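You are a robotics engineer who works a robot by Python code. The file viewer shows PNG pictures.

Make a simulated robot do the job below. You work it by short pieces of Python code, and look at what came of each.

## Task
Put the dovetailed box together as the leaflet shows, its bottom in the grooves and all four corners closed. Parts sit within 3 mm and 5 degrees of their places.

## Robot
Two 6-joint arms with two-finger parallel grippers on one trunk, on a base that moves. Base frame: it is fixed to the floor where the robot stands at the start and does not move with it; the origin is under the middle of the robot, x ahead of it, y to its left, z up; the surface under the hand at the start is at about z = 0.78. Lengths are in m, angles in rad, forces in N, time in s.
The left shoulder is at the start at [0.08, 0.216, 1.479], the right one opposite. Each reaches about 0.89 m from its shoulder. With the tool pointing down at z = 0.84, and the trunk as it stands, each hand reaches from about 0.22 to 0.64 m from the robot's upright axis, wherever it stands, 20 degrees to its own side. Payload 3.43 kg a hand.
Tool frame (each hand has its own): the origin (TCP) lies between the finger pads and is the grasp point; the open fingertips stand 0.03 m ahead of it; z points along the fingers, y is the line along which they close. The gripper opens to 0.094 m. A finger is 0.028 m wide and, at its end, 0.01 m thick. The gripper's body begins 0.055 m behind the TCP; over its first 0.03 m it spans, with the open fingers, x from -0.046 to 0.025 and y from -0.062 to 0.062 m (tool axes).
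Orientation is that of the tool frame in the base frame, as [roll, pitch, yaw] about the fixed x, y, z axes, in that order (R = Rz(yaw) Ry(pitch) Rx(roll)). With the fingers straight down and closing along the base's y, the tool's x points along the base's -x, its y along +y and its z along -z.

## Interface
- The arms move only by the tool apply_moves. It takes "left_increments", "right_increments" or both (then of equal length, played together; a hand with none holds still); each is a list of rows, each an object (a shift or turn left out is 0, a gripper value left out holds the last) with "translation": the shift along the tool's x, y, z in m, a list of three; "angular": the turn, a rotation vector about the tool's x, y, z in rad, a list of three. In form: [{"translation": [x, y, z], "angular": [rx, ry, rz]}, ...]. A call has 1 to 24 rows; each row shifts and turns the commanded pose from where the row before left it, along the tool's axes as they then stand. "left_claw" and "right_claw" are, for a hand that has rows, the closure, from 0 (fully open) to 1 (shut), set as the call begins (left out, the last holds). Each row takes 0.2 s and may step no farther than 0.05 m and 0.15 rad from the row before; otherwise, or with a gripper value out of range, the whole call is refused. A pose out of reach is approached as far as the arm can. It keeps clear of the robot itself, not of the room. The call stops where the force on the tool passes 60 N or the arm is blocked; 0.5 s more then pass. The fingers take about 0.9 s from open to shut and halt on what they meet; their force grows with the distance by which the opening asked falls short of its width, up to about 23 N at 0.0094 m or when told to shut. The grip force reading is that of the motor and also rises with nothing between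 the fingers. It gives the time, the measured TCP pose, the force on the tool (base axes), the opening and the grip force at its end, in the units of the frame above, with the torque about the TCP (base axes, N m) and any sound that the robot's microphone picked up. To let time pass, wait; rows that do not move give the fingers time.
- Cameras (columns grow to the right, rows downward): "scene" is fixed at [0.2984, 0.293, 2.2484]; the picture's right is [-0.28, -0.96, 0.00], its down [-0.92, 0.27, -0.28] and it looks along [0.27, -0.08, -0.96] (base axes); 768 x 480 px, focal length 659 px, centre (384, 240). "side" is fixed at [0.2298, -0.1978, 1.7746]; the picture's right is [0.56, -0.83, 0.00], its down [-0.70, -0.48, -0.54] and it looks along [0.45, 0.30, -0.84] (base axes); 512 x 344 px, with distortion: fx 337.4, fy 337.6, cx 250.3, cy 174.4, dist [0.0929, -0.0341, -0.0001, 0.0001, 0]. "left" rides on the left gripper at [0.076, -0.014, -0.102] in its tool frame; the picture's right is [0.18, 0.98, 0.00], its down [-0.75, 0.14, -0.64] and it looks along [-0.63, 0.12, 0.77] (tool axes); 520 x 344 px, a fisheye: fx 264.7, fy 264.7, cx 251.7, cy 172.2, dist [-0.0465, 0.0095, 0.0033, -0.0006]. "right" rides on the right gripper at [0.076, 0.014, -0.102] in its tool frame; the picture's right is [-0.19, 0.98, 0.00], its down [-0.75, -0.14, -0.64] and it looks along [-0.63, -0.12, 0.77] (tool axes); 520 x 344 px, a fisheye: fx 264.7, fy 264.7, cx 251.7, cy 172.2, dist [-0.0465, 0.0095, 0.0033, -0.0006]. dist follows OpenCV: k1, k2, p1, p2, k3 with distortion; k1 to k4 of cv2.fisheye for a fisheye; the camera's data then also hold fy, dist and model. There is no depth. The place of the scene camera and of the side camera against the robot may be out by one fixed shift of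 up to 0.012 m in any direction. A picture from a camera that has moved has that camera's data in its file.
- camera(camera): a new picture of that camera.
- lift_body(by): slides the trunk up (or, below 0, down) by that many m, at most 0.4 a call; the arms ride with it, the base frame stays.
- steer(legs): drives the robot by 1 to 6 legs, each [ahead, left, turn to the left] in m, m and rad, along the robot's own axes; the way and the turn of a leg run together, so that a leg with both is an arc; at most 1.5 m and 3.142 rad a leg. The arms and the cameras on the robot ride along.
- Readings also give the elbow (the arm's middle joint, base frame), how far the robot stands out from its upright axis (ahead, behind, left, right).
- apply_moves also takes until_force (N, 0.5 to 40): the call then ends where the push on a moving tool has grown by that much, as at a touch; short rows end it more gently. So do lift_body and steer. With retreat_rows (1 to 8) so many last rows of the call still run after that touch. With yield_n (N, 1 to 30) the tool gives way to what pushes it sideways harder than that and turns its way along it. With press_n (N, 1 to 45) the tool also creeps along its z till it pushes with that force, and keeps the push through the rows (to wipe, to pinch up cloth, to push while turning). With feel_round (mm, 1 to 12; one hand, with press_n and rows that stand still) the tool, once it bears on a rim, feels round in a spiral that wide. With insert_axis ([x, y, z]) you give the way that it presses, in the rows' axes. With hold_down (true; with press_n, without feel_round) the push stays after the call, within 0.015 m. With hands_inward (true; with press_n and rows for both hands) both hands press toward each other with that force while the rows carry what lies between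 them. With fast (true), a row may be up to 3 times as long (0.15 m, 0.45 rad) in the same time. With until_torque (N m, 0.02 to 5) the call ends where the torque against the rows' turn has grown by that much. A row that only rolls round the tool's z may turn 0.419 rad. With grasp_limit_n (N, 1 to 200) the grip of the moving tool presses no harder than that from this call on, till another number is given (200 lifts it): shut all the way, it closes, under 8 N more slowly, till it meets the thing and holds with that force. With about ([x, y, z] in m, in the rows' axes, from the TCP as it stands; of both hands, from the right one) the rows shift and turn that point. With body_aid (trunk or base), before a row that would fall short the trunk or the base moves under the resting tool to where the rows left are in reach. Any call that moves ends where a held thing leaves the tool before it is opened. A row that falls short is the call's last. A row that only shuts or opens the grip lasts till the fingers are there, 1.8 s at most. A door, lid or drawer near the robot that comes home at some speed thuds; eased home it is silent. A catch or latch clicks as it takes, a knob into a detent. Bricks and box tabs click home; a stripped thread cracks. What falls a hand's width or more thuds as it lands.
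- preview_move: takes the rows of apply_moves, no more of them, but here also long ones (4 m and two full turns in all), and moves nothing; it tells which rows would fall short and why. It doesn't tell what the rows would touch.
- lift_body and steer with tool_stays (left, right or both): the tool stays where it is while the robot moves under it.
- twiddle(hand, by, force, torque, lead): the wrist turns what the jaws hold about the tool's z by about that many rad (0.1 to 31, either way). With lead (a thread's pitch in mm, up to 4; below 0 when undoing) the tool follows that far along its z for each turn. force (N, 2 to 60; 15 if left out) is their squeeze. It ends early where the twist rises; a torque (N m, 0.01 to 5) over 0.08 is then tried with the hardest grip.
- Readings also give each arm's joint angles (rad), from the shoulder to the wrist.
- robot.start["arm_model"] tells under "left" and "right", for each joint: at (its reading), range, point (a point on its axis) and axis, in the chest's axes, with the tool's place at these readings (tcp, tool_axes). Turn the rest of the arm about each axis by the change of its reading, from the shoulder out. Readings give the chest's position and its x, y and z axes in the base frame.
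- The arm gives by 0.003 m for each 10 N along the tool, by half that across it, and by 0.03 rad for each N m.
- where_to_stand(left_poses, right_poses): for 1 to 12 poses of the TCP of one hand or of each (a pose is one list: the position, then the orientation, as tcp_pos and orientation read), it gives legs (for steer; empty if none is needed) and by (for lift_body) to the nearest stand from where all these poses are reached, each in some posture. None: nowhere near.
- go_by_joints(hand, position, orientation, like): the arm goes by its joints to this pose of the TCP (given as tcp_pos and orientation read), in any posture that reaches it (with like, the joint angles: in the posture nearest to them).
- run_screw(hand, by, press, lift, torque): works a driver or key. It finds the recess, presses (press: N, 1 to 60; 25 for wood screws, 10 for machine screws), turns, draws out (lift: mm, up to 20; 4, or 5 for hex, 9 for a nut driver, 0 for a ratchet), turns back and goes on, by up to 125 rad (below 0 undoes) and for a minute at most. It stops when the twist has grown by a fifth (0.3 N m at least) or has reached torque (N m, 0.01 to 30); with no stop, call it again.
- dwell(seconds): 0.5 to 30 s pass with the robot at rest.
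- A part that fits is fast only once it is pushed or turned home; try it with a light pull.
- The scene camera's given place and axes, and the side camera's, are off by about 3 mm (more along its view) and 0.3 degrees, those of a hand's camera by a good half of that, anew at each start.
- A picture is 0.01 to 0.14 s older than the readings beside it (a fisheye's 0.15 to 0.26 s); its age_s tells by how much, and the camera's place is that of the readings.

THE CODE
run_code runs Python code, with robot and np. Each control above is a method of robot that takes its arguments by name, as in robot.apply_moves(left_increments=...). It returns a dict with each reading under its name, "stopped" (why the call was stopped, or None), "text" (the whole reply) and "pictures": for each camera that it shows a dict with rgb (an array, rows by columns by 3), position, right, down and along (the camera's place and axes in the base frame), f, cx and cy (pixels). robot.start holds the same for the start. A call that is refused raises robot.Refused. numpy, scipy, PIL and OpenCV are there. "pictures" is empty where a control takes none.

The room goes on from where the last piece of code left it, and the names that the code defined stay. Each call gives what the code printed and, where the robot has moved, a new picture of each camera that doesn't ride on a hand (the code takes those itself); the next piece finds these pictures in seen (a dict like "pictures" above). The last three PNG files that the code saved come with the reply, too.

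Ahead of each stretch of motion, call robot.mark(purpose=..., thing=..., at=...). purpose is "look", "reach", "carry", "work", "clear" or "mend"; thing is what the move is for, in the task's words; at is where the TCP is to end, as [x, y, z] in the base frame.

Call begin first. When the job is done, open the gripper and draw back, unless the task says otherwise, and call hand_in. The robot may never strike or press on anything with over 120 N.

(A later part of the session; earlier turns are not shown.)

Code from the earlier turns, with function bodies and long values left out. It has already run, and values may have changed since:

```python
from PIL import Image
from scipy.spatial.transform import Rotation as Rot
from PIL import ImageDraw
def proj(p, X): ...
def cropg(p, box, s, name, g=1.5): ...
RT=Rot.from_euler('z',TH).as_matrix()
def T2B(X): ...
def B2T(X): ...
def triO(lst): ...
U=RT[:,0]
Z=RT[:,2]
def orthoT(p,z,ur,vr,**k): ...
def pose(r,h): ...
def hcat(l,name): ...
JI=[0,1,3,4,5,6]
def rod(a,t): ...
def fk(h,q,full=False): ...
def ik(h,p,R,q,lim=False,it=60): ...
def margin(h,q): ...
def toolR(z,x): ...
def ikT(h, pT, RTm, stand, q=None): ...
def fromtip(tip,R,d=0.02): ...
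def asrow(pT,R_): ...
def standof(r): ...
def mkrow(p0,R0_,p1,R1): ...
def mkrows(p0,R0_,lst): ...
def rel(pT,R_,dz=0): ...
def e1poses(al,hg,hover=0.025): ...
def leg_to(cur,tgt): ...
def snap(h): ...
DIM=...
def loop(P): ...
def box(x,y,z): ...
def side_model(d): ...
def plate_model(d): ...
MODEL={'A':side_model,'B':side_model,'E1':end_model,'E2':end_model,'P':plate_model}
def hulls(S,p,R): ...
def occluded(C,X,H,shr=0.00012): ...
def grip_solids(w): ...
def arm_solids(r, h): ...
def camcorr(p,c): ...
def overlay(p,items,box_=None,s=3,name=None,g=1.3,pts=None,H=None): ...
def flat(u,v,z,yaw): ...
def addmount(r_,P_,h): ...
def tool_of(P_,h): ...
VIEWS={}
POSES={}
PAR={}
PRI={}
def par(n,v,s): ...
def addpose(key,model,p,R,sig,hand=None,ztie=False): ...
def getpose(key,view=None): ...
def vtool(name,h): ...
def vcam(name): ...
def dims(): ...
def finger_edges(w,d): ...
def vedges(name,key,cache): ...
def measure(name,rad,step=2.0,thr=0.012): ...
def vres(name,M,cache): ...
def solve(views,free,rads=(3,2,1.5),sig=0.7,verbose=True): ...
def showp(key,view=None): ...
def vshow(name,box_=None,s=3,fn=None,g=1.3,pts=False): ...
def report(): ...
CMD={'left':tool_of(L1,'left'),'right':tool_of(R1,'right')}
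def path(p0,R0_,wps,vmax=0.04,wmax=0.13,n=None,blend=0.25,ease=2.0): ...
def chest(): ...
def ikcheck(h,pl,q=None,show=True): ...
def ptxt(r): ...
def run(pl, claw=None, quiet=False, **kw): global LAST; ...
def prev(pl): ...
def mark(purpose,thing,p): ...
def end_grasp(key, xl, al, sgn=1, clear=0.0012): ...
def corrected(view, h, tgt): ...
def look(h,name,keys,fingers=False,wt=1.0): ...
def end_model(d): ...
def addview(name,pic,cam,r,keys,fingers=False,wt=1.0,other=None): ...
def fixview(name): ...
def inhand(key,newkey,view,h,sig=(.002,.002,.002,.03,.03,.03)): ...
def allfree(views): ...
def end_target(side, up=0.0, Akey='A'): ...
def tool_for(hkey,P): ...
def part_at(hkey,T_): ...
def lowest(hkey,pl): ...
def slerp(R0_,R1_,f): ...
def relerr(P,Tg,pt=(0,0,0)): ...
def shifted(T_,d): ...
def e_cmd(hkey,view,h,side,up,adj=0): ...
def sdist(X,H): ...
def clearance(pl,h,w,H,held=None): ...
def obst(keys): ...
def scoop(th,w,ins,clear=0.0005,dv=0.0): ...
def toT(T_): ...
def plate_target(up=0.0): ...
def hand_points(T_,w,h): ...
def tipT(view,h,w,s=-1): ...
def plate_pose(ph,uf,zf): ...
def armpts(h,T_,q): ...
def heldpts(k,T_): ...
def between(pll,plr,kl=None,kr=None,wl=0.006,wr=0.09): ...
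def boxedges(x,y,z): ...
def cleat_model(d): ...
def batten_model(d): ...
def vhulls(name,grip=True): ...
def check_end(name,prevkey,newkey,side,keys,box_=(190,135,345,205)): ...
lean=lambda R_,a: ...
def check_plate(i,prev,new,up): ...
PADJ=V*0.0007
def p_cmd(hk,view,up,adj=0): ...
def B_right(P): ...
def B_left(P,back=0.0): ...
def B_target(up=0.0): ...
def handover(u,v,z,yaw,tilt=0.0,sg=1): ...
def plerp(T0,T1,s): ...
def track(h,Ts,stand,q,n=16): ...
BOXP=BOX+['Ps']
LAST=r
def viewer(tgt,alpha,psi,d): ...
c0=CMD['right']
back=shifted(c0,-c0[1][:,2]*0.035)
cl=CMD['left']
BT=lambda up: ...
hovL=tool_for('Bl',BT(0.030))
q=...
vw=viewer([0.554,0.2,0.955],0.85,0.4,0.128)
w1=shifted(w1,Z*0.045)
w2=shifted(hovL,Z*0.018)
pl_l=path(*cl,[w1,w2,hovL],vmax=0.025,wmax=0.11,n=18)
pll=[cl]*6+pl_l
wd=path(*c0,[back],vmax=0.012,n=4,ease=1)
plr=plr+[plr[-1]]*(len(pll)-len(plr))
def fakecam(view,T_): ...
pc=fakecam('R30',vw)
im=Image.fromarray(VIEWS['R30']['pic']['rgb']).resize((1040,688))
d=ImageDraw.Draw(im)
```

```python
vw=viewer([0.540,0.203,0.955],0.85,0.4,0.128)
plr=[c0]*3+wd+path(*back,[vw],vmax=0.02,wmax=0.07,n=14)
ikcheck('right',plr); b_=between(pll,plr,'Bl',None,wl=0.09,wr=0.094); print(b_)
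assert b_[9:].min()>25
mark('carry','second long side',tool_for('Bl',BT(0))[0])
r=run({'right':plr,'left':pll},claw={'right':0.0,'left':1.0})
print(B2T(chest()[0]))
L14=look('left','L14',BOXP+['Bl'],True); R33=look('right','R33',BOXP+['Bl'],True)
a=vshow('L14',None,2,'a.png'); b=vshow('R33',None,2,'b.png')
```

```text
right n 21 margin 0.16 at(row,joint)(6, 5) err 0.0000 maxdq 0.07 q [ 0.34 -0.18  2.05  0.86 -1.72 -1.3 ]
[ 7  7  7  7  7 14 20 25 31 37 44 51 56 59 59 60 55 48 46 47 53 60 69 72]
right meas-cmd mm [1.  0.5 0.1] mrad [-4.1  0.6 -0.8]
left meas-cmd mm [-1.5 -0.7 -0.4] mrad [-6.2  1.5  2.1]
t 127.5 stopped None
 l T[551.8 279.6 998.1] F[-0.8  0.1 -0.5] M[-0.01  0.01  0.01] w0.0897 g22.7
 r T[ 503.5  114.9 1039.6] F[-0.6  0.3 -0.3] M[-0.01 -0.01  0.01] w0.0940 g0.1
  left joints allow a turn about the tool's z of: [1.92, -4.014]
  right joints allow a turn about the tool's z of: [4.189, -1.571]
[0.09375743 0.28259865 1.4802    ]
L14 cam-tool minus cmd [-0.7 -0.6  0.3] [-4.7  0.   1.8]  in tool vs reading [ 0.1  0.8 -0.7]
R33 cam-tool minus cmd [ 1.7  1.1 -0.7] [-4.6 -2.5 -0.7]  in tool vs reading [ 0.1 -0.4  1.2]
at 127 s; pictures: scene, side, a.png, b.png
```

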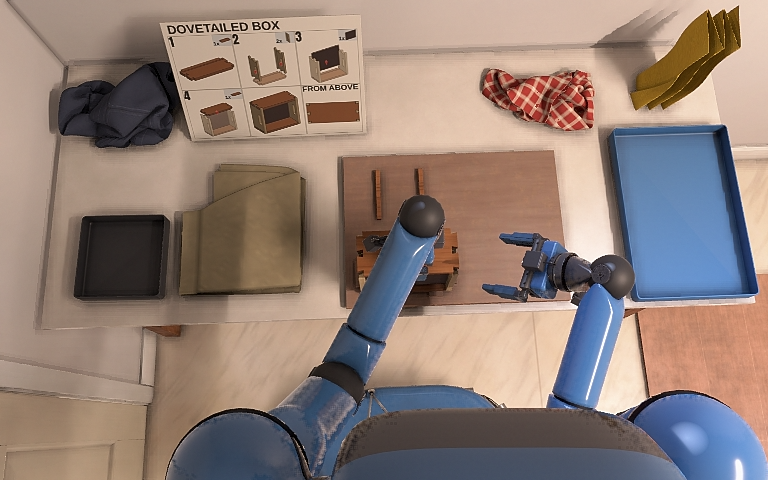

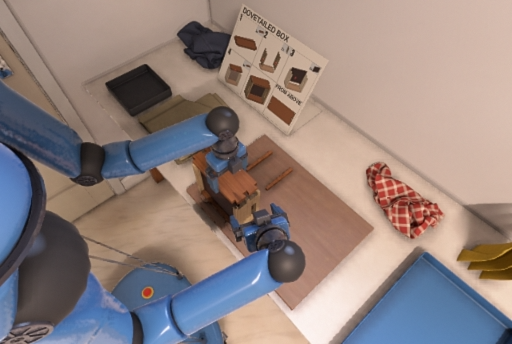

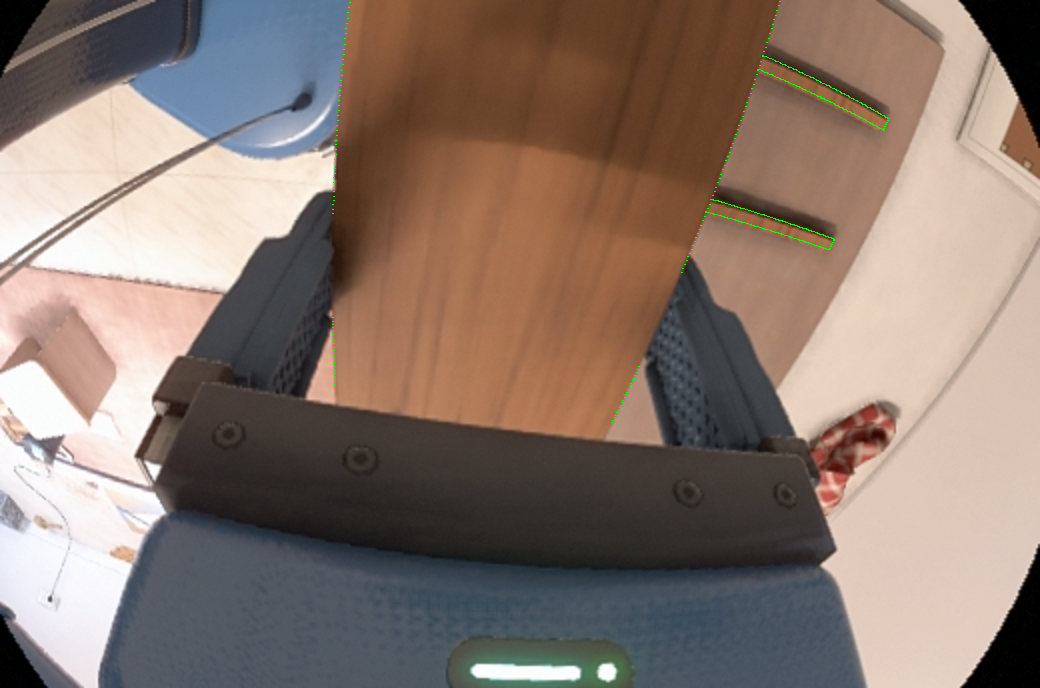

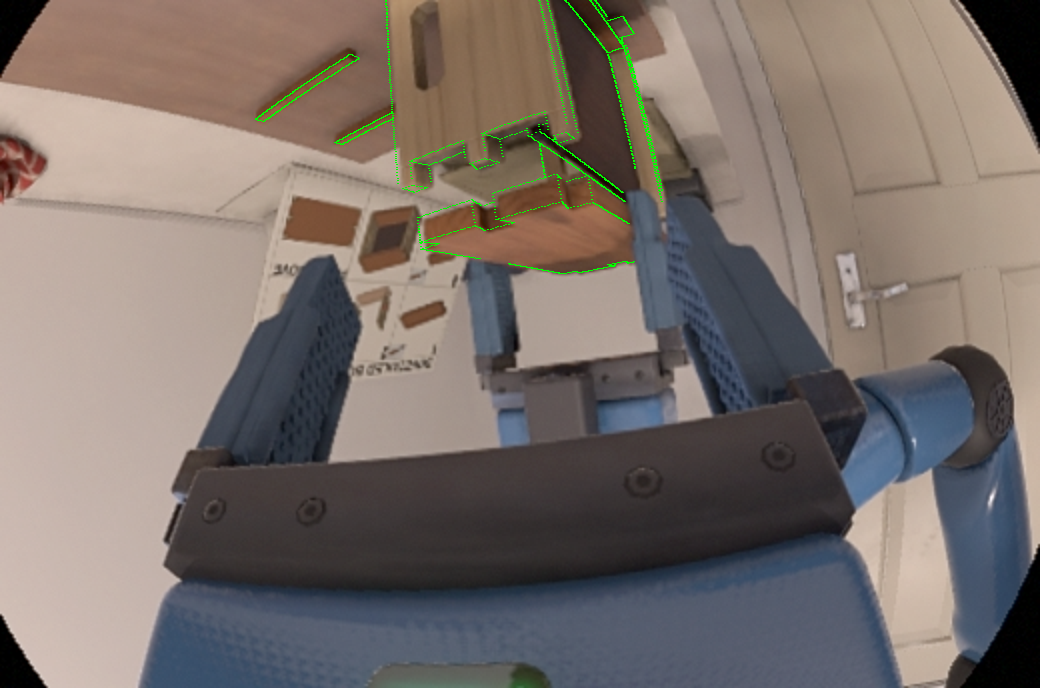

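```python
def check_B(ln,rn,key,init,up,take=True):
    addpose(key,'B',*init,[.002]*3+[.01]*3)
    if take: look('left',ln,BOXP,True); look('right',rn,BOXP,True)
    for vn in (ln,rn): VIEWS[vn]['keys']=BOXP+[key]; PRI['v_'+vn][1][:]=[.001]*3+[.002]*3
    solve([ln,rn],['v_'+ln,'v_'+rn,'p_'+key],rads=(4,3,2,1.5,1.2))
    print('vL',np.round(PAR['v_'+ln]*1000,2),'vR',np.round(PAR['v_'+rn]*1000,2),'B',np.round(PAR['p_'+key]*1000,2)); showp(key)
    for sx in (-1,1): relerr(getpose(key),BT(up),np.array([sx*0.094,0,0]))
    tp,tR=vtool(ln,'left'); p,R=getpose(key); print('in hand',np.round(tR.T@(p-tp)*1000,2),np.round(Rot.from_matrix(tR.T@R).as_rotvec()*1000,1))
check_B('L14','R33','Bw1',getpose('Bl','L14'),0.0,take=False)
bx=(180,20,350,150)
vshow('R33',bx,6,'a.png',g=1.6,pts=True); cropg(VIEWS['R33']['pic'],bx,6,'b.png',1.6)
for k in ('E1s','E2s'): showp(k)
relerr(getpose('E1s'),end_target(1),np.array([0.08,0,-0.006]));relerr(getpose('E1s'),end_target(1),np.array([-0.08,0,-0.006]))
relerr(getpose('E2s'),end_target(-1),np.array([0.08,0,-0.006]));relerr(getpose('E2s'),end_target(-1),np.array([-0.08,0,-0.006]))
```

```text
L14:282/0.12 R33:479/0.19
vL [ 1.18 -0.23  0.32 -0.08  1.05 -0.48] vR [ 1.38 -1.18 -0.7   0.53 -0.77 -0.85] B [ 1.16 -0.35  0.16  0.67  1.94  0.82]
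Bw1 [552.2  297.81 974.16] x [ 0.0054  1.     -0.0035] y [ 1.     -0.0054 -0.0014] sd [0.82 0.49 0.34 3.75 2.36 2.67]
offset (u,v,z) mm [-1.36  0.34 30.03] rot mrad [-3.5  1.4  1.1]
offset (u,v,z) mm [-1.57  0.34 29.36] rot mrad [-3.5  1.4  1.1]
in hand [17.06  0.24 23.87] [-1.3  1.7  1.5]
E1s [552.95 209.31 876.6 ] x [-0.0012 -0.0017  1.    ] y [ 0.9999 -0.011   0.0012] sd [0.37 0.27 0.32 1.71 1.78 1.81]
E2s [554.55 385.43 876.27] x [-0.0049  0.0013 -1.    ] y [ 1.     -0.0077 -0.0049] sd [0.41 0.21 0.25 1.75 2.27 2.22]
offset (u,v,z) mm [-0.28  0.4   0.13] rot mrad [ 1.7 -1.2 -4.5]
offset (u,v,z) mm [-0.08  0.68  0.13] rot mrad [ 1.7 -1.2 -4.5]
offset (u,v,z) mm [-0.08  0.76 -0.19] rot mrad [ 1.3  4.9 -1.2]
offset (u,v,z) mm [ 0.71  0.55 -0.19] rot mrad [ 1.3  4.9 -1.2]
at 127 s; pictures: a.png, b.png
```

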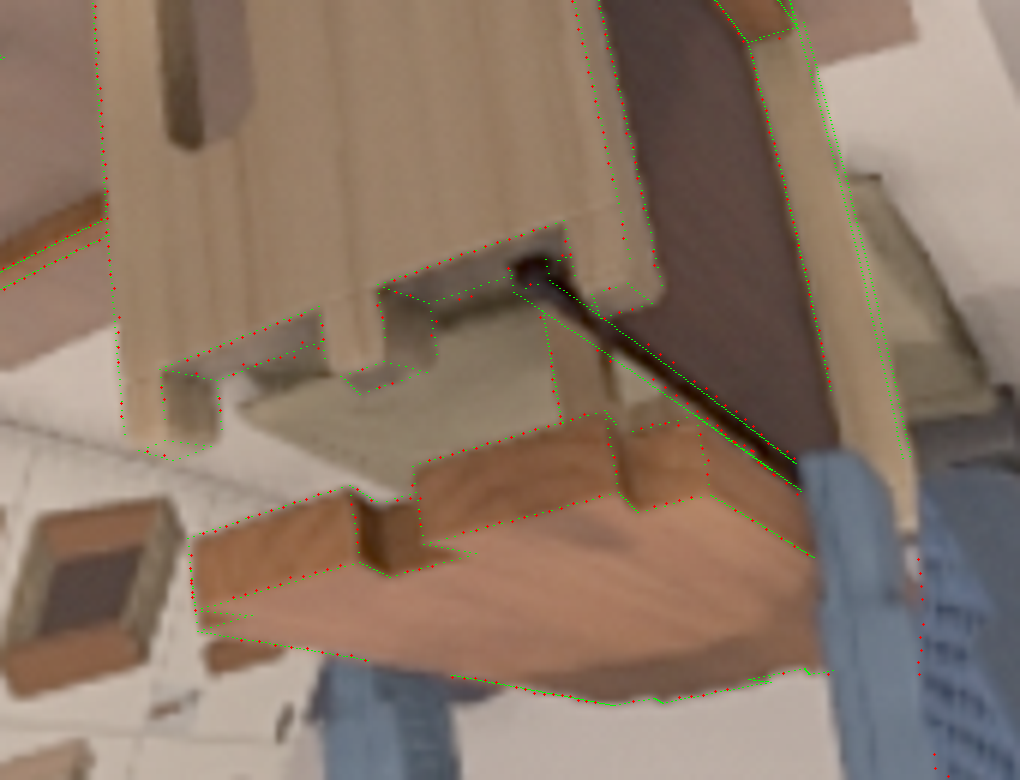

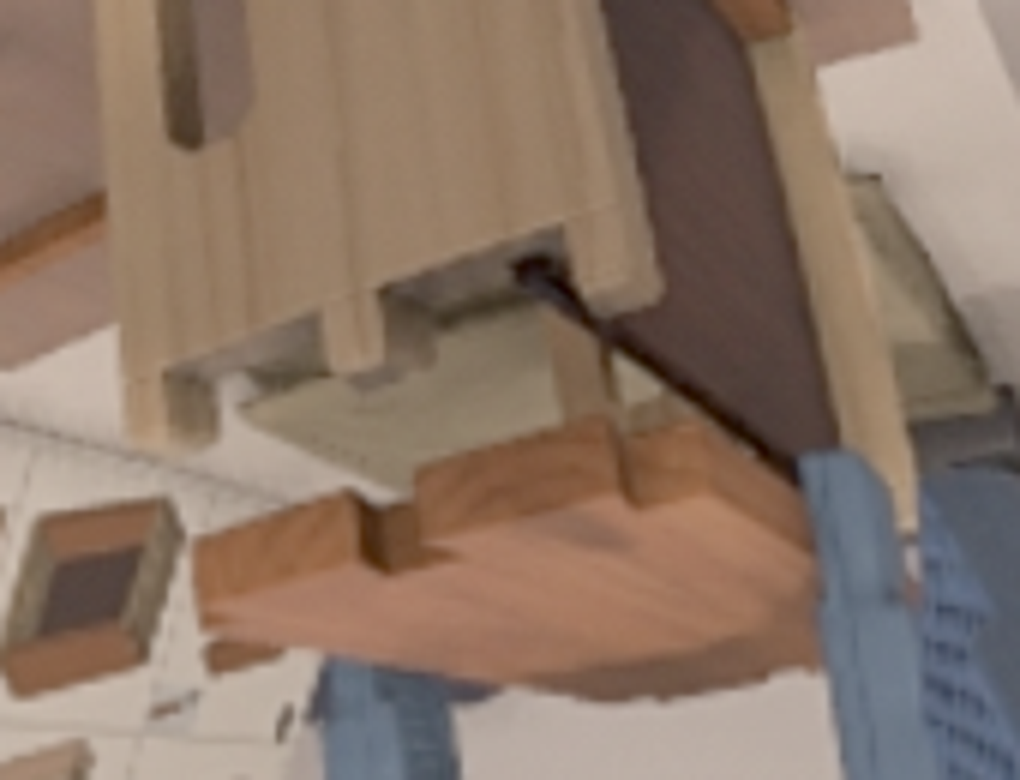

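```python
inhand('Bw1','Bl2','L14','left')
t1=corrected('L14','left',tool_for('Bl2',BT(0.0145)))
pl=path(*CMD['left'],[t1],vmax=0.006,ease=1)
r=run({'left':pl},claw={'left':1.0},until_force=4)
check_B('L15','R34','Bw2',BT(0.0145),0.0)
vshow('R34',bx,6,'a.png',g=1.6,pts=True); cropg(VIEWS['R34']['pic'],bx,6,'b.png',1.6)
```

```text
left meas-cmd mm [-1.8 -0.2  0.6] mrad [-0.7  0.9  2.2]
t 129.2 stopped None
 l T[552.9 279.8 983.8] F[ 0.6 -0.2 -0.2] M[-0.01  0.03 -0.03] w0.0897 g23.3
 r T[ 503.6  115.  1039.6] F[ 0.8 -0.   0.1] M[-0.03  0.   -0.03] w0.0940 g0.1
  left joints allow a turn about the tool's z of: [1.92, -4.014]
L15 cam-tool minus cmd [-1.   0.3  1. ] [0.  1.  2.5]  in tool vs reading [ 0.4  0.9 -0.5]
R34 cam-tool minus cmd [ 1.9  1.2 -0.7] [-4.6 -2.4 -0.7]  in tool vs reading [ 0.  -0.5  1.2]
L15:296/0.12 R34:430/0.19
vL [ 0.41  0.68  1.16  0.12  0.27 -0.51] vR [ 1.52 -1.12 -0.97  0.69 -0.66 -1.09] B [-0.14  0.64 -0.09  2.3   3.8  -1.48]
Bw2 [554.31 297.33 959.05] x [0.005  1.     0.0038] y [ 1.     -0.005  -0.0023] sd [0.82 0.45 0.37 4.15 2.56 2.61]
offset (u,v,z) mm [ 0.78 -0.14 14.23] rot mrad [3.8 2.3 1.5]
offset (u,v,z) mm [ 0.5  -0.14 14.95] rot mrad [3.8 2.3 1.5]
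in hand [16.85  0.3  23.86] [0.5 1.1 0.5]
at 129 s; pictures: scene, side, a.png, b.png
```

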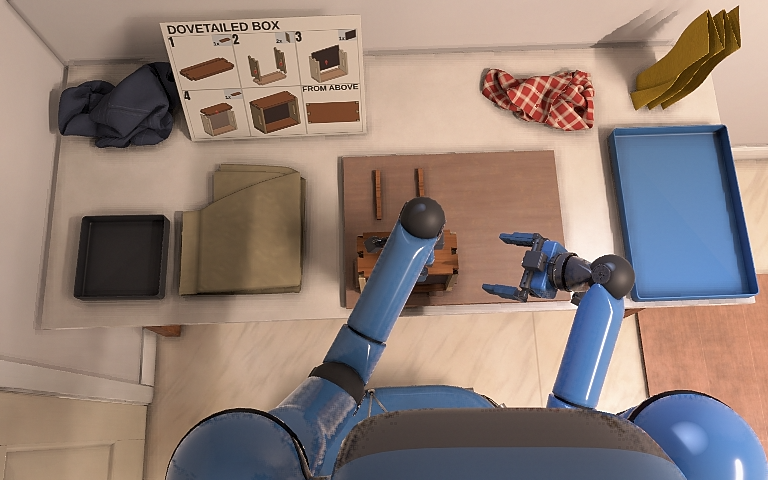

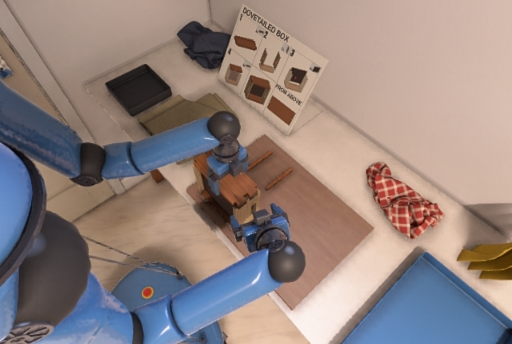

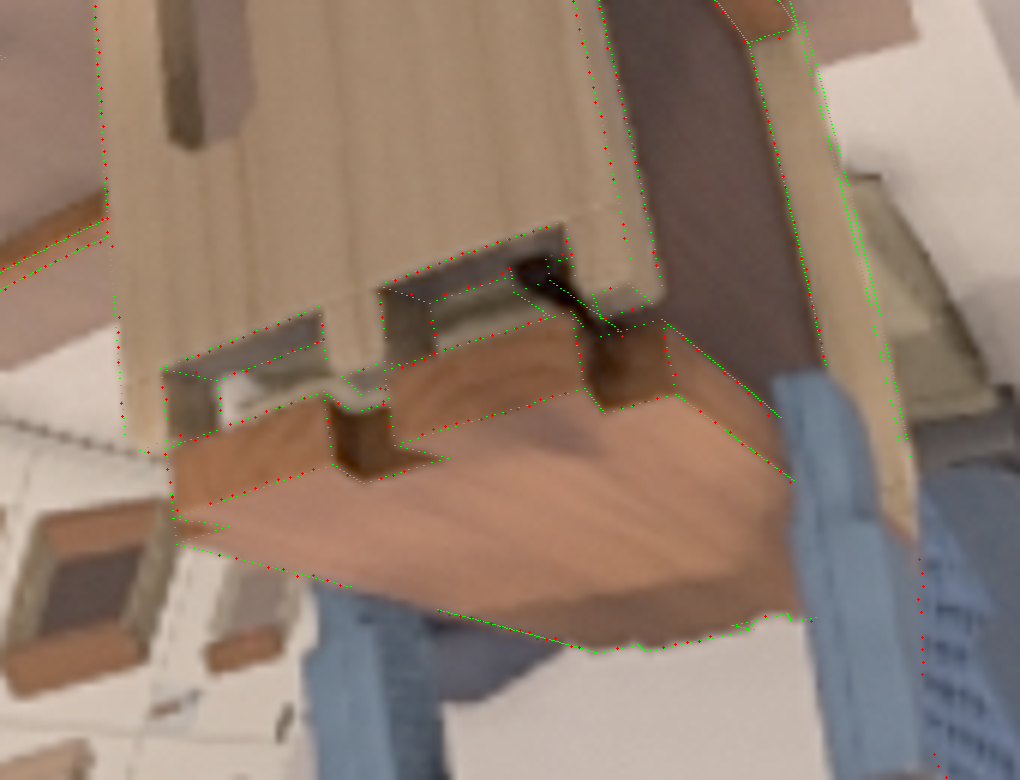

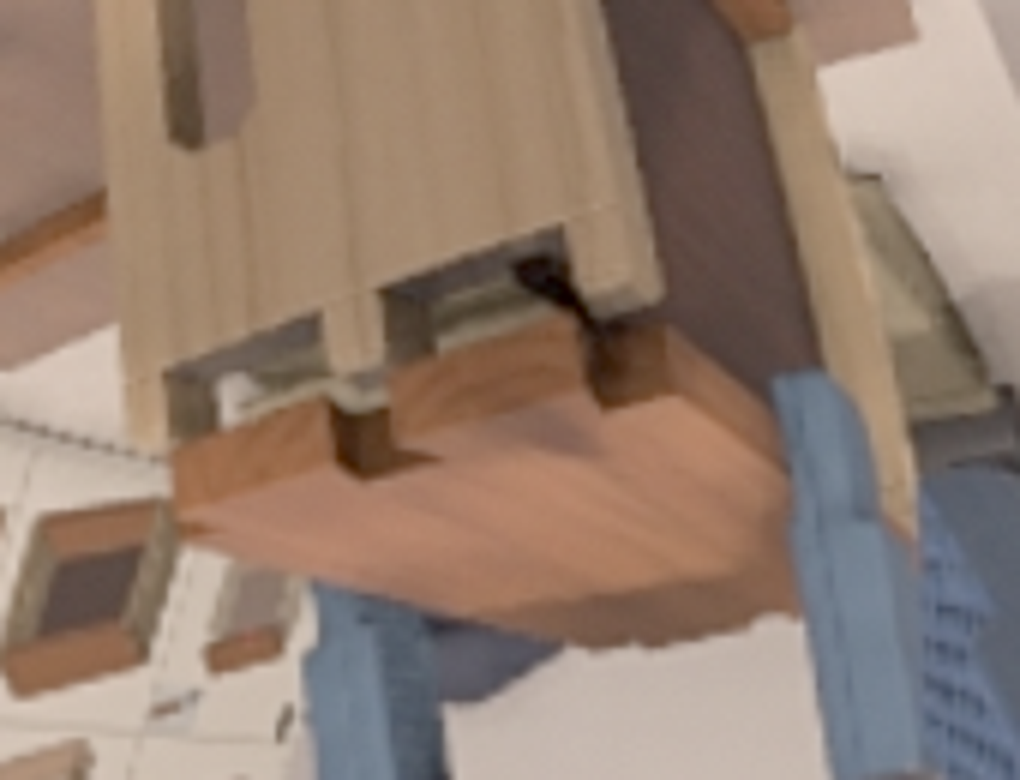

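```python
c=CMD['left']
t2=(c[0]-U*0.0004,Rot.from_rotvec(-U*0.002).as_matrix()@c[1])
pl=path(*c,[shifted(t2,-Z*0.002),shifted(t2,-Z*0.0185)],vmax=0.0018,ease=1)
mark('work','second long side',tool_for('Bl2',BT(0))[0])
r=run({'left':pl},claw={'left':1.0},until_force=8)
dz=B2T(pose(r,'left')[0])[2]-0.9838
check_B('L16','R35','Bw3',BT(0.0145+dz),0.0)
vshow('R35',bx,6,'a.png',g=1.6,pts=True); cropg(VIEWS['R35']['pic'],bx,6,'b.png',1.6)
```

```text
left meas-cmd mm [-2.3  0.4  4.1] mrad [-2.7 -0.   2.2]
t 131.8 stopped None
 l T[552.  280.3 968.8] F[-0.7 -1.   5.1] M[-0.11  0.03 -0.09] w0.0897 g22.9
 r T[ 503.2  114.5 1038.8] F[0.1 0.4 0.4] M[ 0.01 -0.01 -0.03] w0.0940 g0.1
  left joints allow a turn about the tool's z of: [1.92, -4.014]
L16 cam-tool minus cmd [0.2 0.3 4.1] [ 0.5 -0.1  0.2]  in tool vs reading [-0.1  2.4  0. ]
R35 cam-tool minus cmd [ 0.8 -0.  -0.7] [-3.  -3.4 -1. ]  in tool vs reading [ 0.1 -0.2 -0.1]
L16:299/0.12 R35:368/0.17
vL [-0.1   0.09  0.46 -0.09 -0.13 -0.1 ] vR [ 0.86 -0.97 -0.44  0.76 -0.99 -1.02] B [-0.26  0.03 -0.55  1.65 -0.15  0.28]
Bw3 [553.7  297.21 944.52] x [ 0.0068  1.     -0.0002] y [ 1.     -0.0068 -0.0017] sd [0.91 0.48 0.42 5.12 2.75 2.67]
offset (u,v,z) mm [-0.   -0.26  0.07] rot mrad [-0.1  1.7 -0.3]
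offset (u,v,z) mm [ 0.05 -0.26  0.04] rot mrad [-0.1  1.7 -0.3]
in hand [17.05  0.28 23.81] [1.2 0.4 0.7]
at 132 s; pictures: scene, side, a.png, b.png
```

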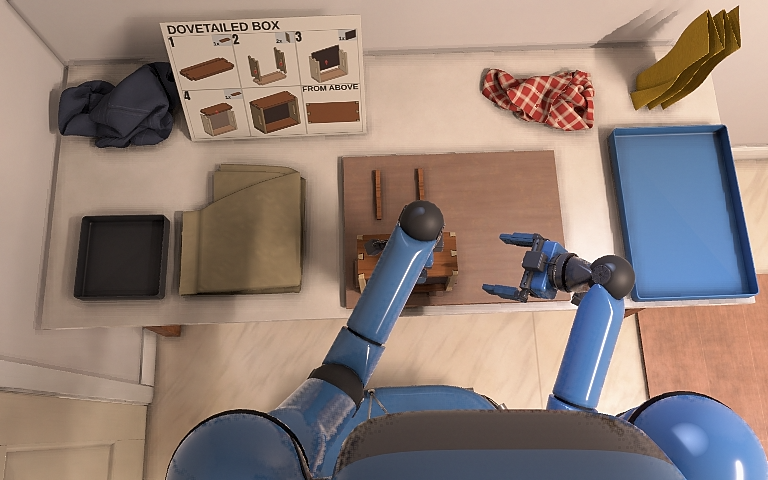

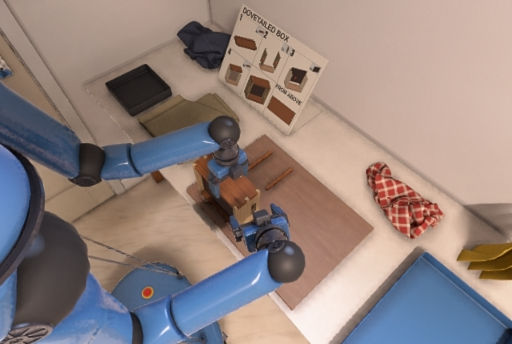

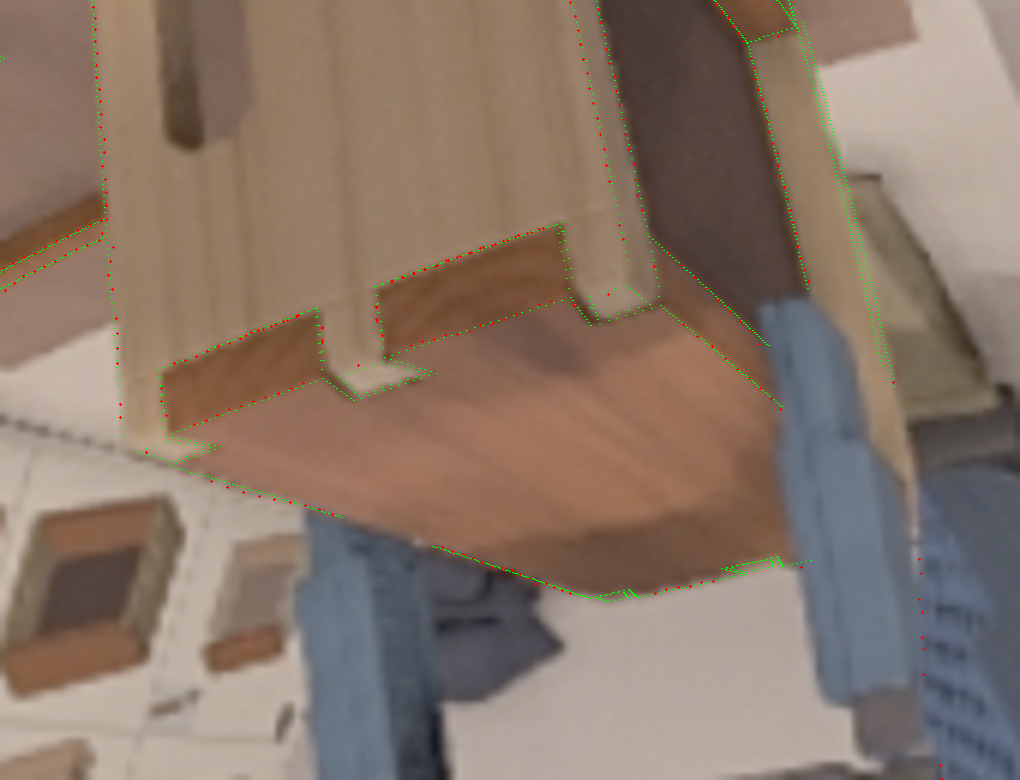

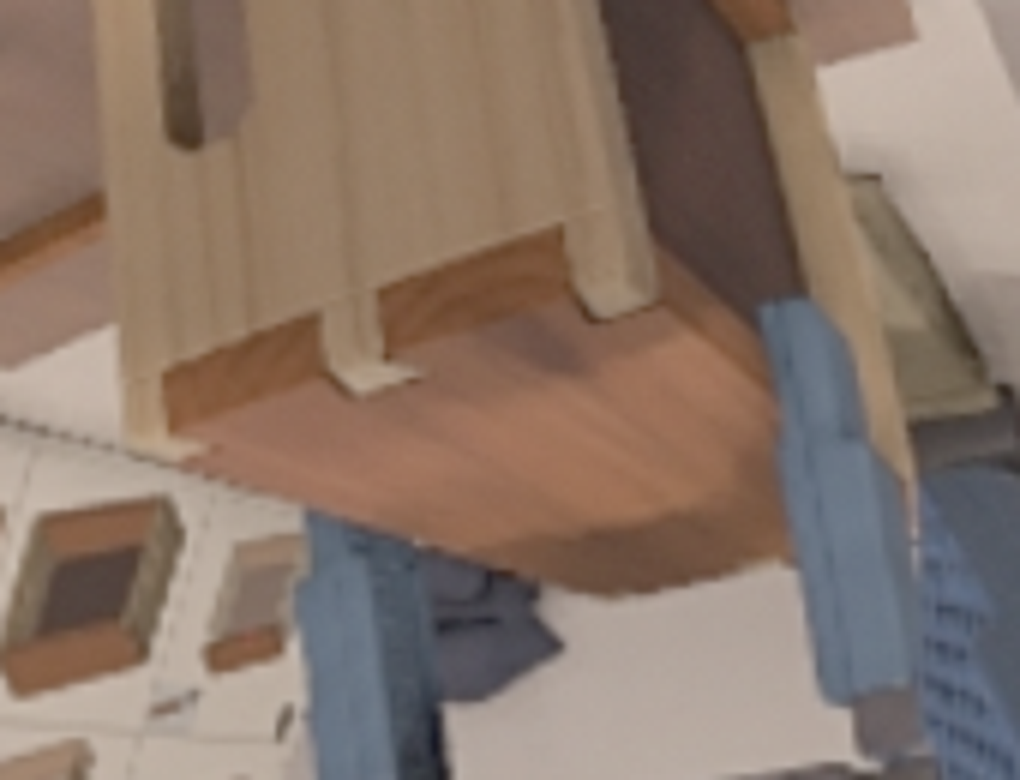

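```python
addpose('Bs','B',*getpose('Bw3'),[1e-5]*6)
Bp,BR=getpose('Bs'); top=Bp+Z*0.012
def presspose(side,tilt,h_):
    x=BR[:,0]*side; R=toolR(-Z*np.cos(tilt)-x*np.sin(tilt),x)
    return top+x*0.078-R[:,2]*0.03+Z*(h_+0.012*np.sin(tilt)),R
cl=CMD['left']; cr=CMD['right']
l_open=[shifted(cl,Z*0.001),shifted(cl,Z*0.002),shifted(cl,Z*0.002)]
l_up=shifted(cl,Z*0.036)
pl_l=path(*l_open[-1],[l_up],vmax=0.009,ease=1)
PL=lambda h_: presspose(1,0.0,h_); PR_=lambda h_: presspose(-1,0.12,h_)
pll=path(*l_up,[PL(0.013),PL(0.003)],vmax=0.02,n=12); plr=path(*cr,[PR_(0.025),PR_(0.003)],vmax=0.02,n=12)
q=ikcheck('left',l_open+pl_l+pll); ikcheck('right',plr)
print(clearance(pll,'left',0.094,obst(BOXP+['Bs']))); print(clearance(plr,'right',0.094,obst(BOXP+['Bs'])))
print(between(pll,plr,wl=0.05,wr=0.05))
print(robot.preview_move(left_increments=mkrows(*cl,[l_up]+pll+[PL(-0.015)]),right_increments=mkrows(*cr,[cr]+plr+[PR_(-0.015)]))['text'])
```

```text
left n 20 margin 0.08 at(row,joint)(16, 5) err 0.0000 maxdq 0.03 q [-0.31  0.14  1.76  0.   -1.9  -1.26]
right n 12 margin 0.09 at(row,joint)(8, 5) err 0.0000 maxdq 0.09 q [-0.31  0.14  1.76  0.12 -1.86 -1.21]
[14 14 14 14 14 13 13 13 13 12  6  3]
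[51 48 43 39 36 32 29 27 25 17  6  4]
[94 95 96 97 99 93 85 78 73 74 74 74]
every row is in reach
at 132 s; pictures: scene, side
```

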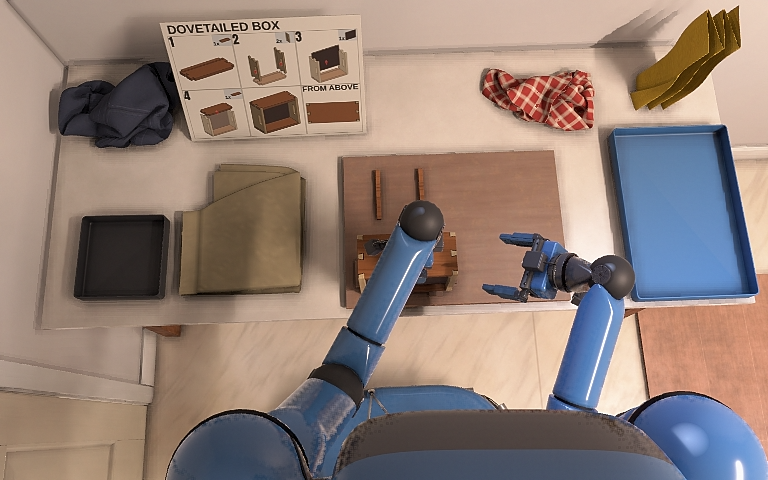

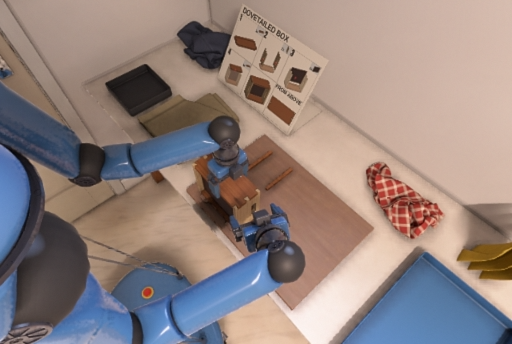

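```python
mark('clear','second long side',l_up[0])
r=run({'left':l_open+pl_l},claw={'left':0.0})
addpose('Bw4','B',*getpose('Bs'),[.002]*3+[.01]*3)
look('right','R36',BOXP+['Bw4'],True); PRI['v_R36'][1][:]=[.001]*3+[.002]*3
solve(['R36'],['v_R36','p_Bw4'],rads=(4,3,2,1.5,1.2))
for sx in (-1,1): relerr(getpose('Bw4'),BT(0),np.array([sx*0.094,0,0]))
cropg(VIEWS['R36']['pic'],bx,6,'b.png',1.6)
look('left','L17',BOXP+['Bs'],True); PRI['v_L17'][1][:]=[.001]*3+[.002]*3; solve(['L17'],['v_L17'],rads=(4,3,2,1.5))
vshow('L17',None,2,'a.png')
```

```text
left meas-cmd mm [-2.6  1.1  2.4] mrad [-2.7 -0.   2.2]
t 134.6 stopped None
 l T[ 551.6  281.  1003.1] F[-0.   0.2  0.5] M[ 0.   -0.01 -0.03] w0.0941 g0.0
 r T[ 503.7  114.6 1038.6] F[-0.   0.2  0. ] M[-0.02  0.    0.01] w0.0940 g0.2
  left joints allow a turn about the tool's z of: [1.92, -4.014]
R36 cam-tool minus cmd [ 0.9 -0.5 -0.2] [-4.  -1.4 -0.2]  in tool vs reading [-0.1  0.  -1. ]
R36:389/0.16
offset (u,v,z) mm [-0.02 -0.31 -0.09] rot mrad [ 0.8  1.4 -1.7]
offset (u,v,z) mm [ 0.3  -0.31  0.05] rot mrad [ 0.8  1.4 -1.7]
L17 cam-tool minus cmd [-1.6  0.8  2.5] [-0.7 -1.1  1. ]  in tool vs reading [-0.3  1.1 -0.1]
L17:382/0.12
at 135 s; pictures: scene, side, b.png, a.png
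```

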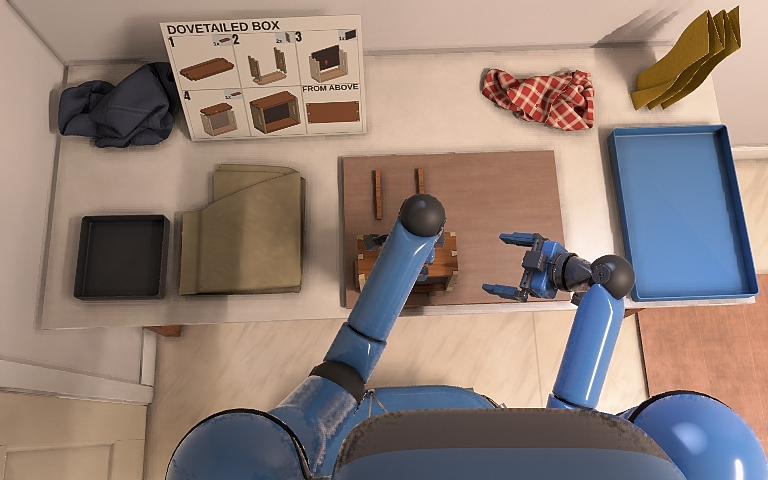

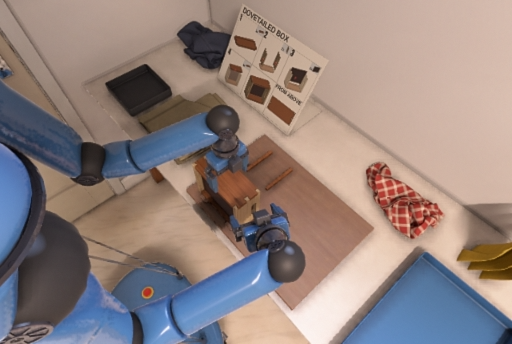

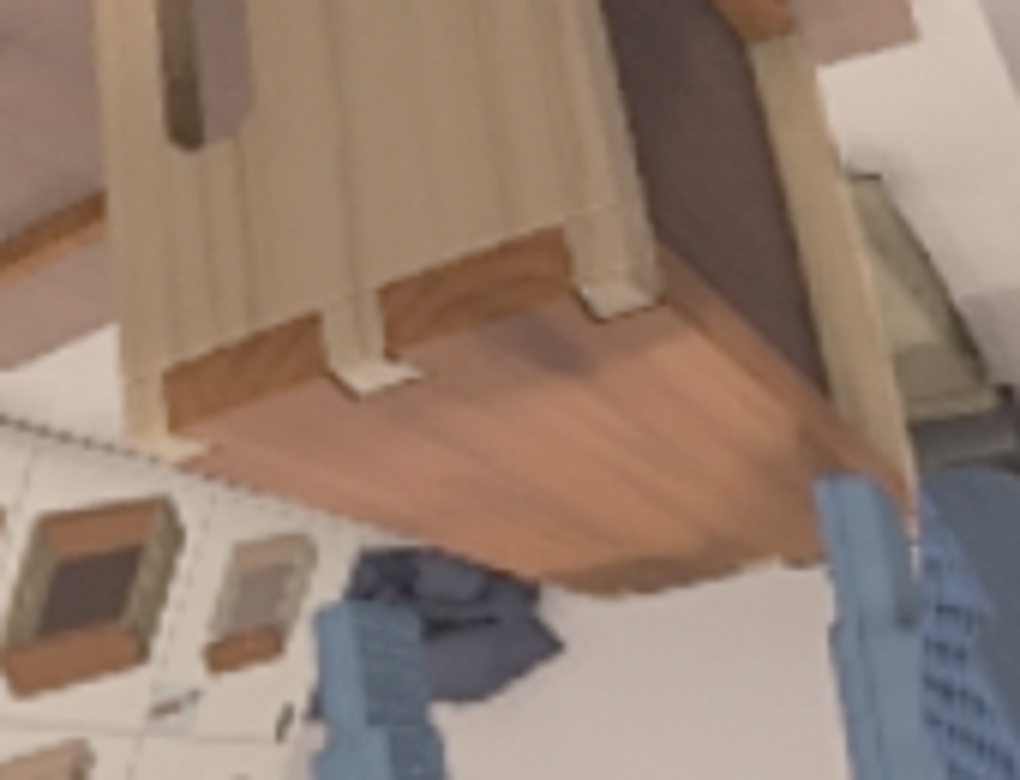

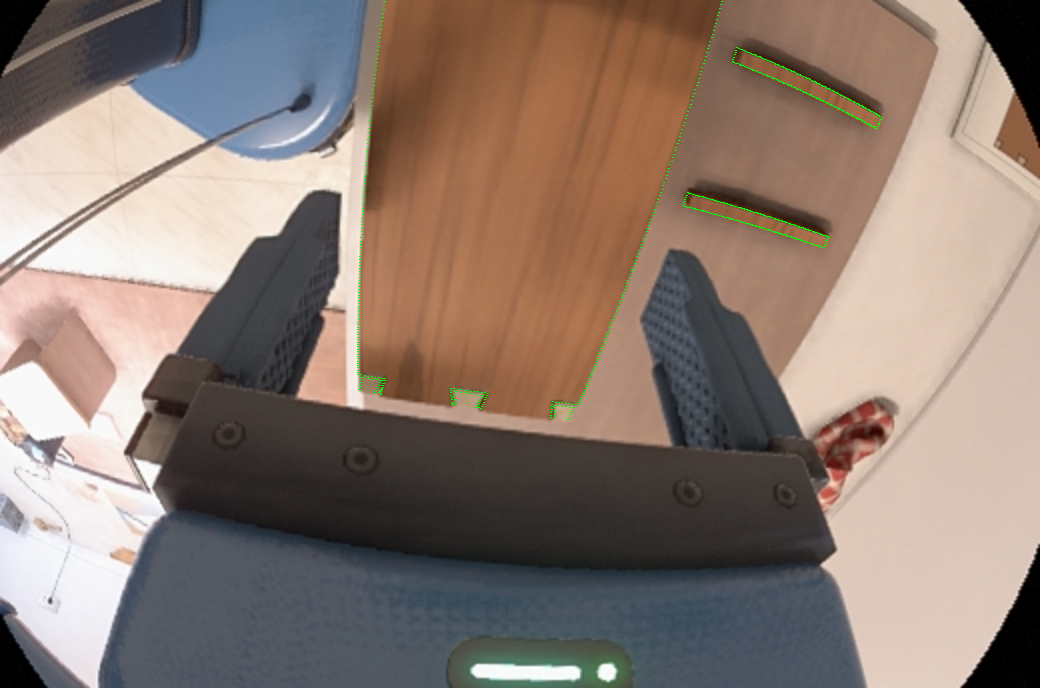

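```python
pll=path(*CMD['left'],[PL(0.013),PL(0.003)],vmax=0.02,n=12); plr=path(*CMD['right'],[PR_(0.022),PR_(0.004)],vmax=0.02,n=12)
mark('reach','corners of the box',PL(0)[0])
r=run({'left':pll,'right':plr},claw={'left':0.62,'right':0.62})
for h,vn,T_ in (('left','L18',PL(0)),('right','R37',PR_(0))):
    look(h,vn,BOXP+['Bs'],True); PRI['v_'+vn][1][:]=[.001]*3+[.002]*3; solve([vn],['v_'+vn],rads=(4,3,2,1.5)); relerr(vtool(vn,h),T_)
vshow('L18',None,2,'a.png'); vshow('R37',None,2,'b.png')
```

```text
left meas-cmd mm [-2.9  0.   1.3] mrad [-4.   0.6  1.6]
right meas-cmd mm [-0.2 -1.2  0.4] mrad [-1.  -0.6 -1.9]
t 137.3 stopped None
 l T[551.3 375.2 990.8] F[ 0.  -0.9 -0.8] M[-0.03  0.01  0.01] w0.0356 g0.0
 r T[553.  214.4 992.1] F[-0.3  0.1  0.2] M[0.   0.   0.01] w0.0357 g0.0
  left joints allow a turn about the tool's z of: [1.745, -4.189]
  right joints allow a turn about the tool's z of: [4.189, -1.745]
L18 cam-tool minus cmd [-0.1 -1.   2.2] [-0.1  1.7  0.9]  in tool vs reading [-1.   2.8 -0.9]
L18:470/0.25
offset (u,v,z) mm [-1.17 -0.19  4.99] rot mrad [-0.7  1.4  0.7]
R37 cam-tool minus cmd [ 1.5 -0.6 -0.1] [-2.1 -0.5  0.5]  in tool vs reading [-0.6 -1.6  0.5]
R37:451/0.21
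offset (u,v,z) mm [ 0.52 -0.96  6.6 ] rot mrad [-0.3 -2.1  0.6]
at 137 s; pictures: scene, side, a.png, b.png
```

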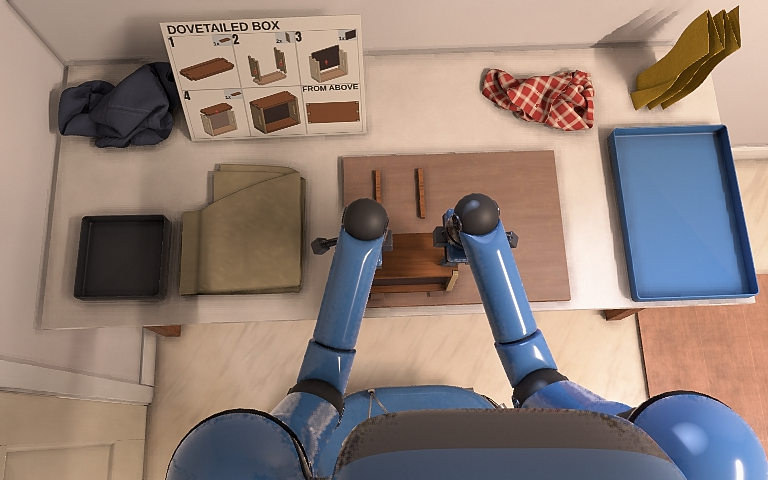

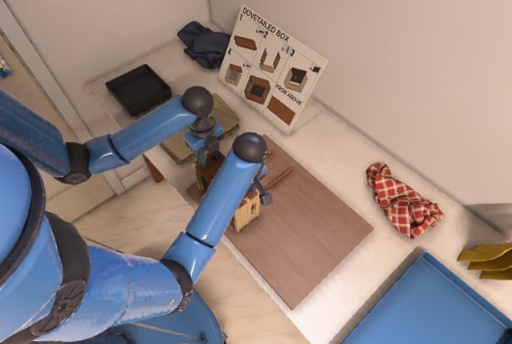

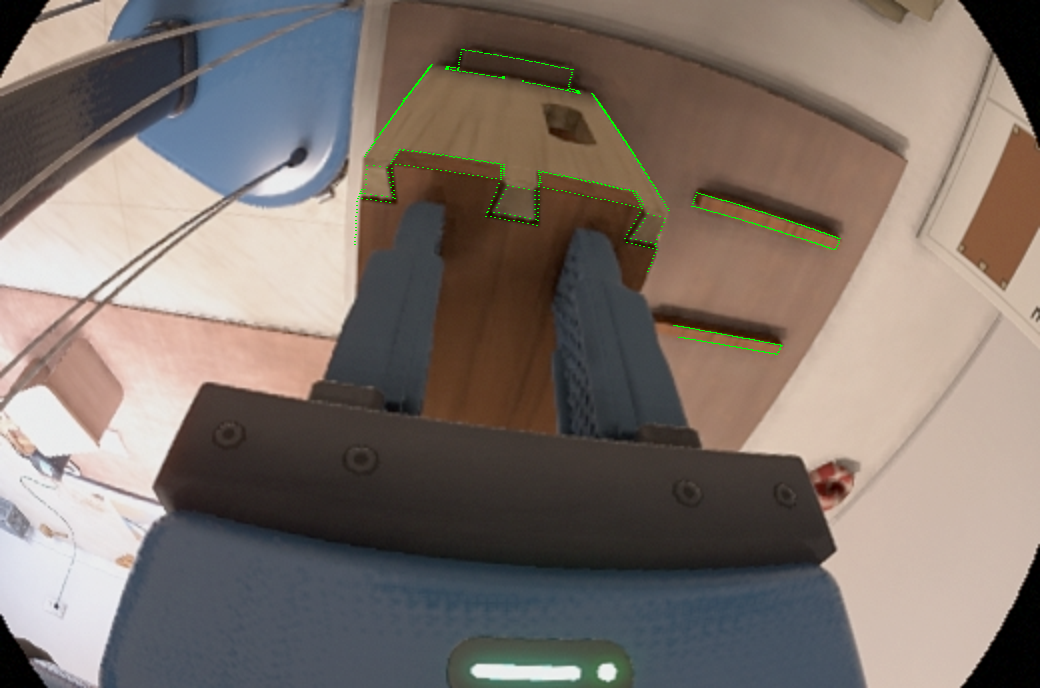

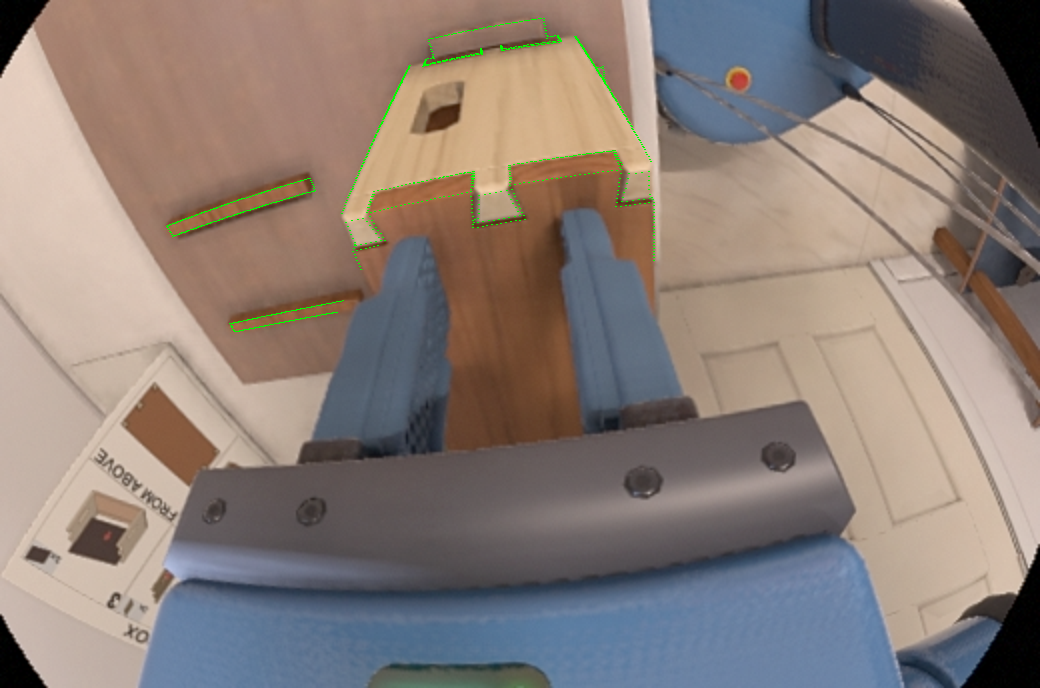

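```python
cl=CMD['left']; cr=CMD['right']
pll=path(*cl,[shifted(cl,-Z*0.022)],n=11,ease=1); plr=path(*cr,[shifted(cr,-Z*0.023)],n=11,ease=1)
mark('work','corners of the box',PL(0)[0])
r=run({'left':pll,'right':plr},claw={'left':0.62,'right':0.62},until_force=30)
print(r['text'])
```

```text
left meas-cmd mm [-0.3 -1.  20.1] mrad [0.  0.6 1.6]
right meas-cmd mm [ 4.2 -0.4 20.2] mrad [-7.   4.6 -2.3]
t 139.7 stopped stopped in row 9 (right hand): the force on the tool changed by as much as was asked; the commanded pose now lies on the row's line, as far along as the tool got
 l T[553.9 374.2 987.6] F[0.1 1.2 3.1] M[-0.04 -0.08  0.  ] w0.0356 g0.0
 r T[557.3 215.2 988.9] F[ 0.5 -0.4  2.5] M[-0.04 -0.09 -0.04] w0.0357 g0.1
  left joints allow a turn about the tool's z of: [1.745, -4.189]
  right joints allow a turn about the tool's z of: [4.189, -1.745]
  stopped in row 9 (right hand): the force on the tool changed by as much as was asked; the commanded pose now lies on the row's line, as far along as the tool got
t: 139.7
left_tcp_pos: [0.6276, 0.2302, 0.9876]
left_orientation: [-3.141, 0.0, 1.323]
left_force: [0.4, 1.1, 3.1]
left_moment: [-0.06, -0.07, 0.0]
left_width: 0.0356
left_grasp_force: 0.0
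left_joint angles: [-0.312, 0.147, 0.0, 1.752, 0.0, -1.902, -1.264]
left_elbow: [0.3652, 0.3954, 1.1285]
right_tcp_pos: [0.5927, 0.075, 0.9889]
right_orientation: [3.137, 0.113, -1.823]
right_force: [0.4, -0.5, 2.5]
right_moment: [-0.06, -0.08, -0.04]
right_width: 0.0357
right_grasp_force: 0.1
right_joint angles: [-0.314, 0.155, 0.0, 1.742, 0.115, -1.864, -1.213]
right_elbow: [0.279, 0.0302, 1.127]
left joints allow a turn about the tool's z of: [1.745, -4.189]
right joints allow a turn about the tool's z of: [4.189, -1.745]
trunk travel left (down, up): [-0.811, 0.029]
robot x, y, heading: [0.1608, 0.2538, -0.244]
stands out: [0.513, 0.392, 0.368, 0.379]
chest position: [0.1572, 0.2512, 1.4787]
chest axes: [[0.9704, -0.2415, 0.0009], [0.2415, 0.9704, 0.0], [-0.0009, 0.0002, 1.0]]
stopped in row 9 (right hand): the force on the tool changed by as much as was asked; the commanded pose now lies on the row's line, as far along as the tool got
at 140 s; pictures: scene, side
```

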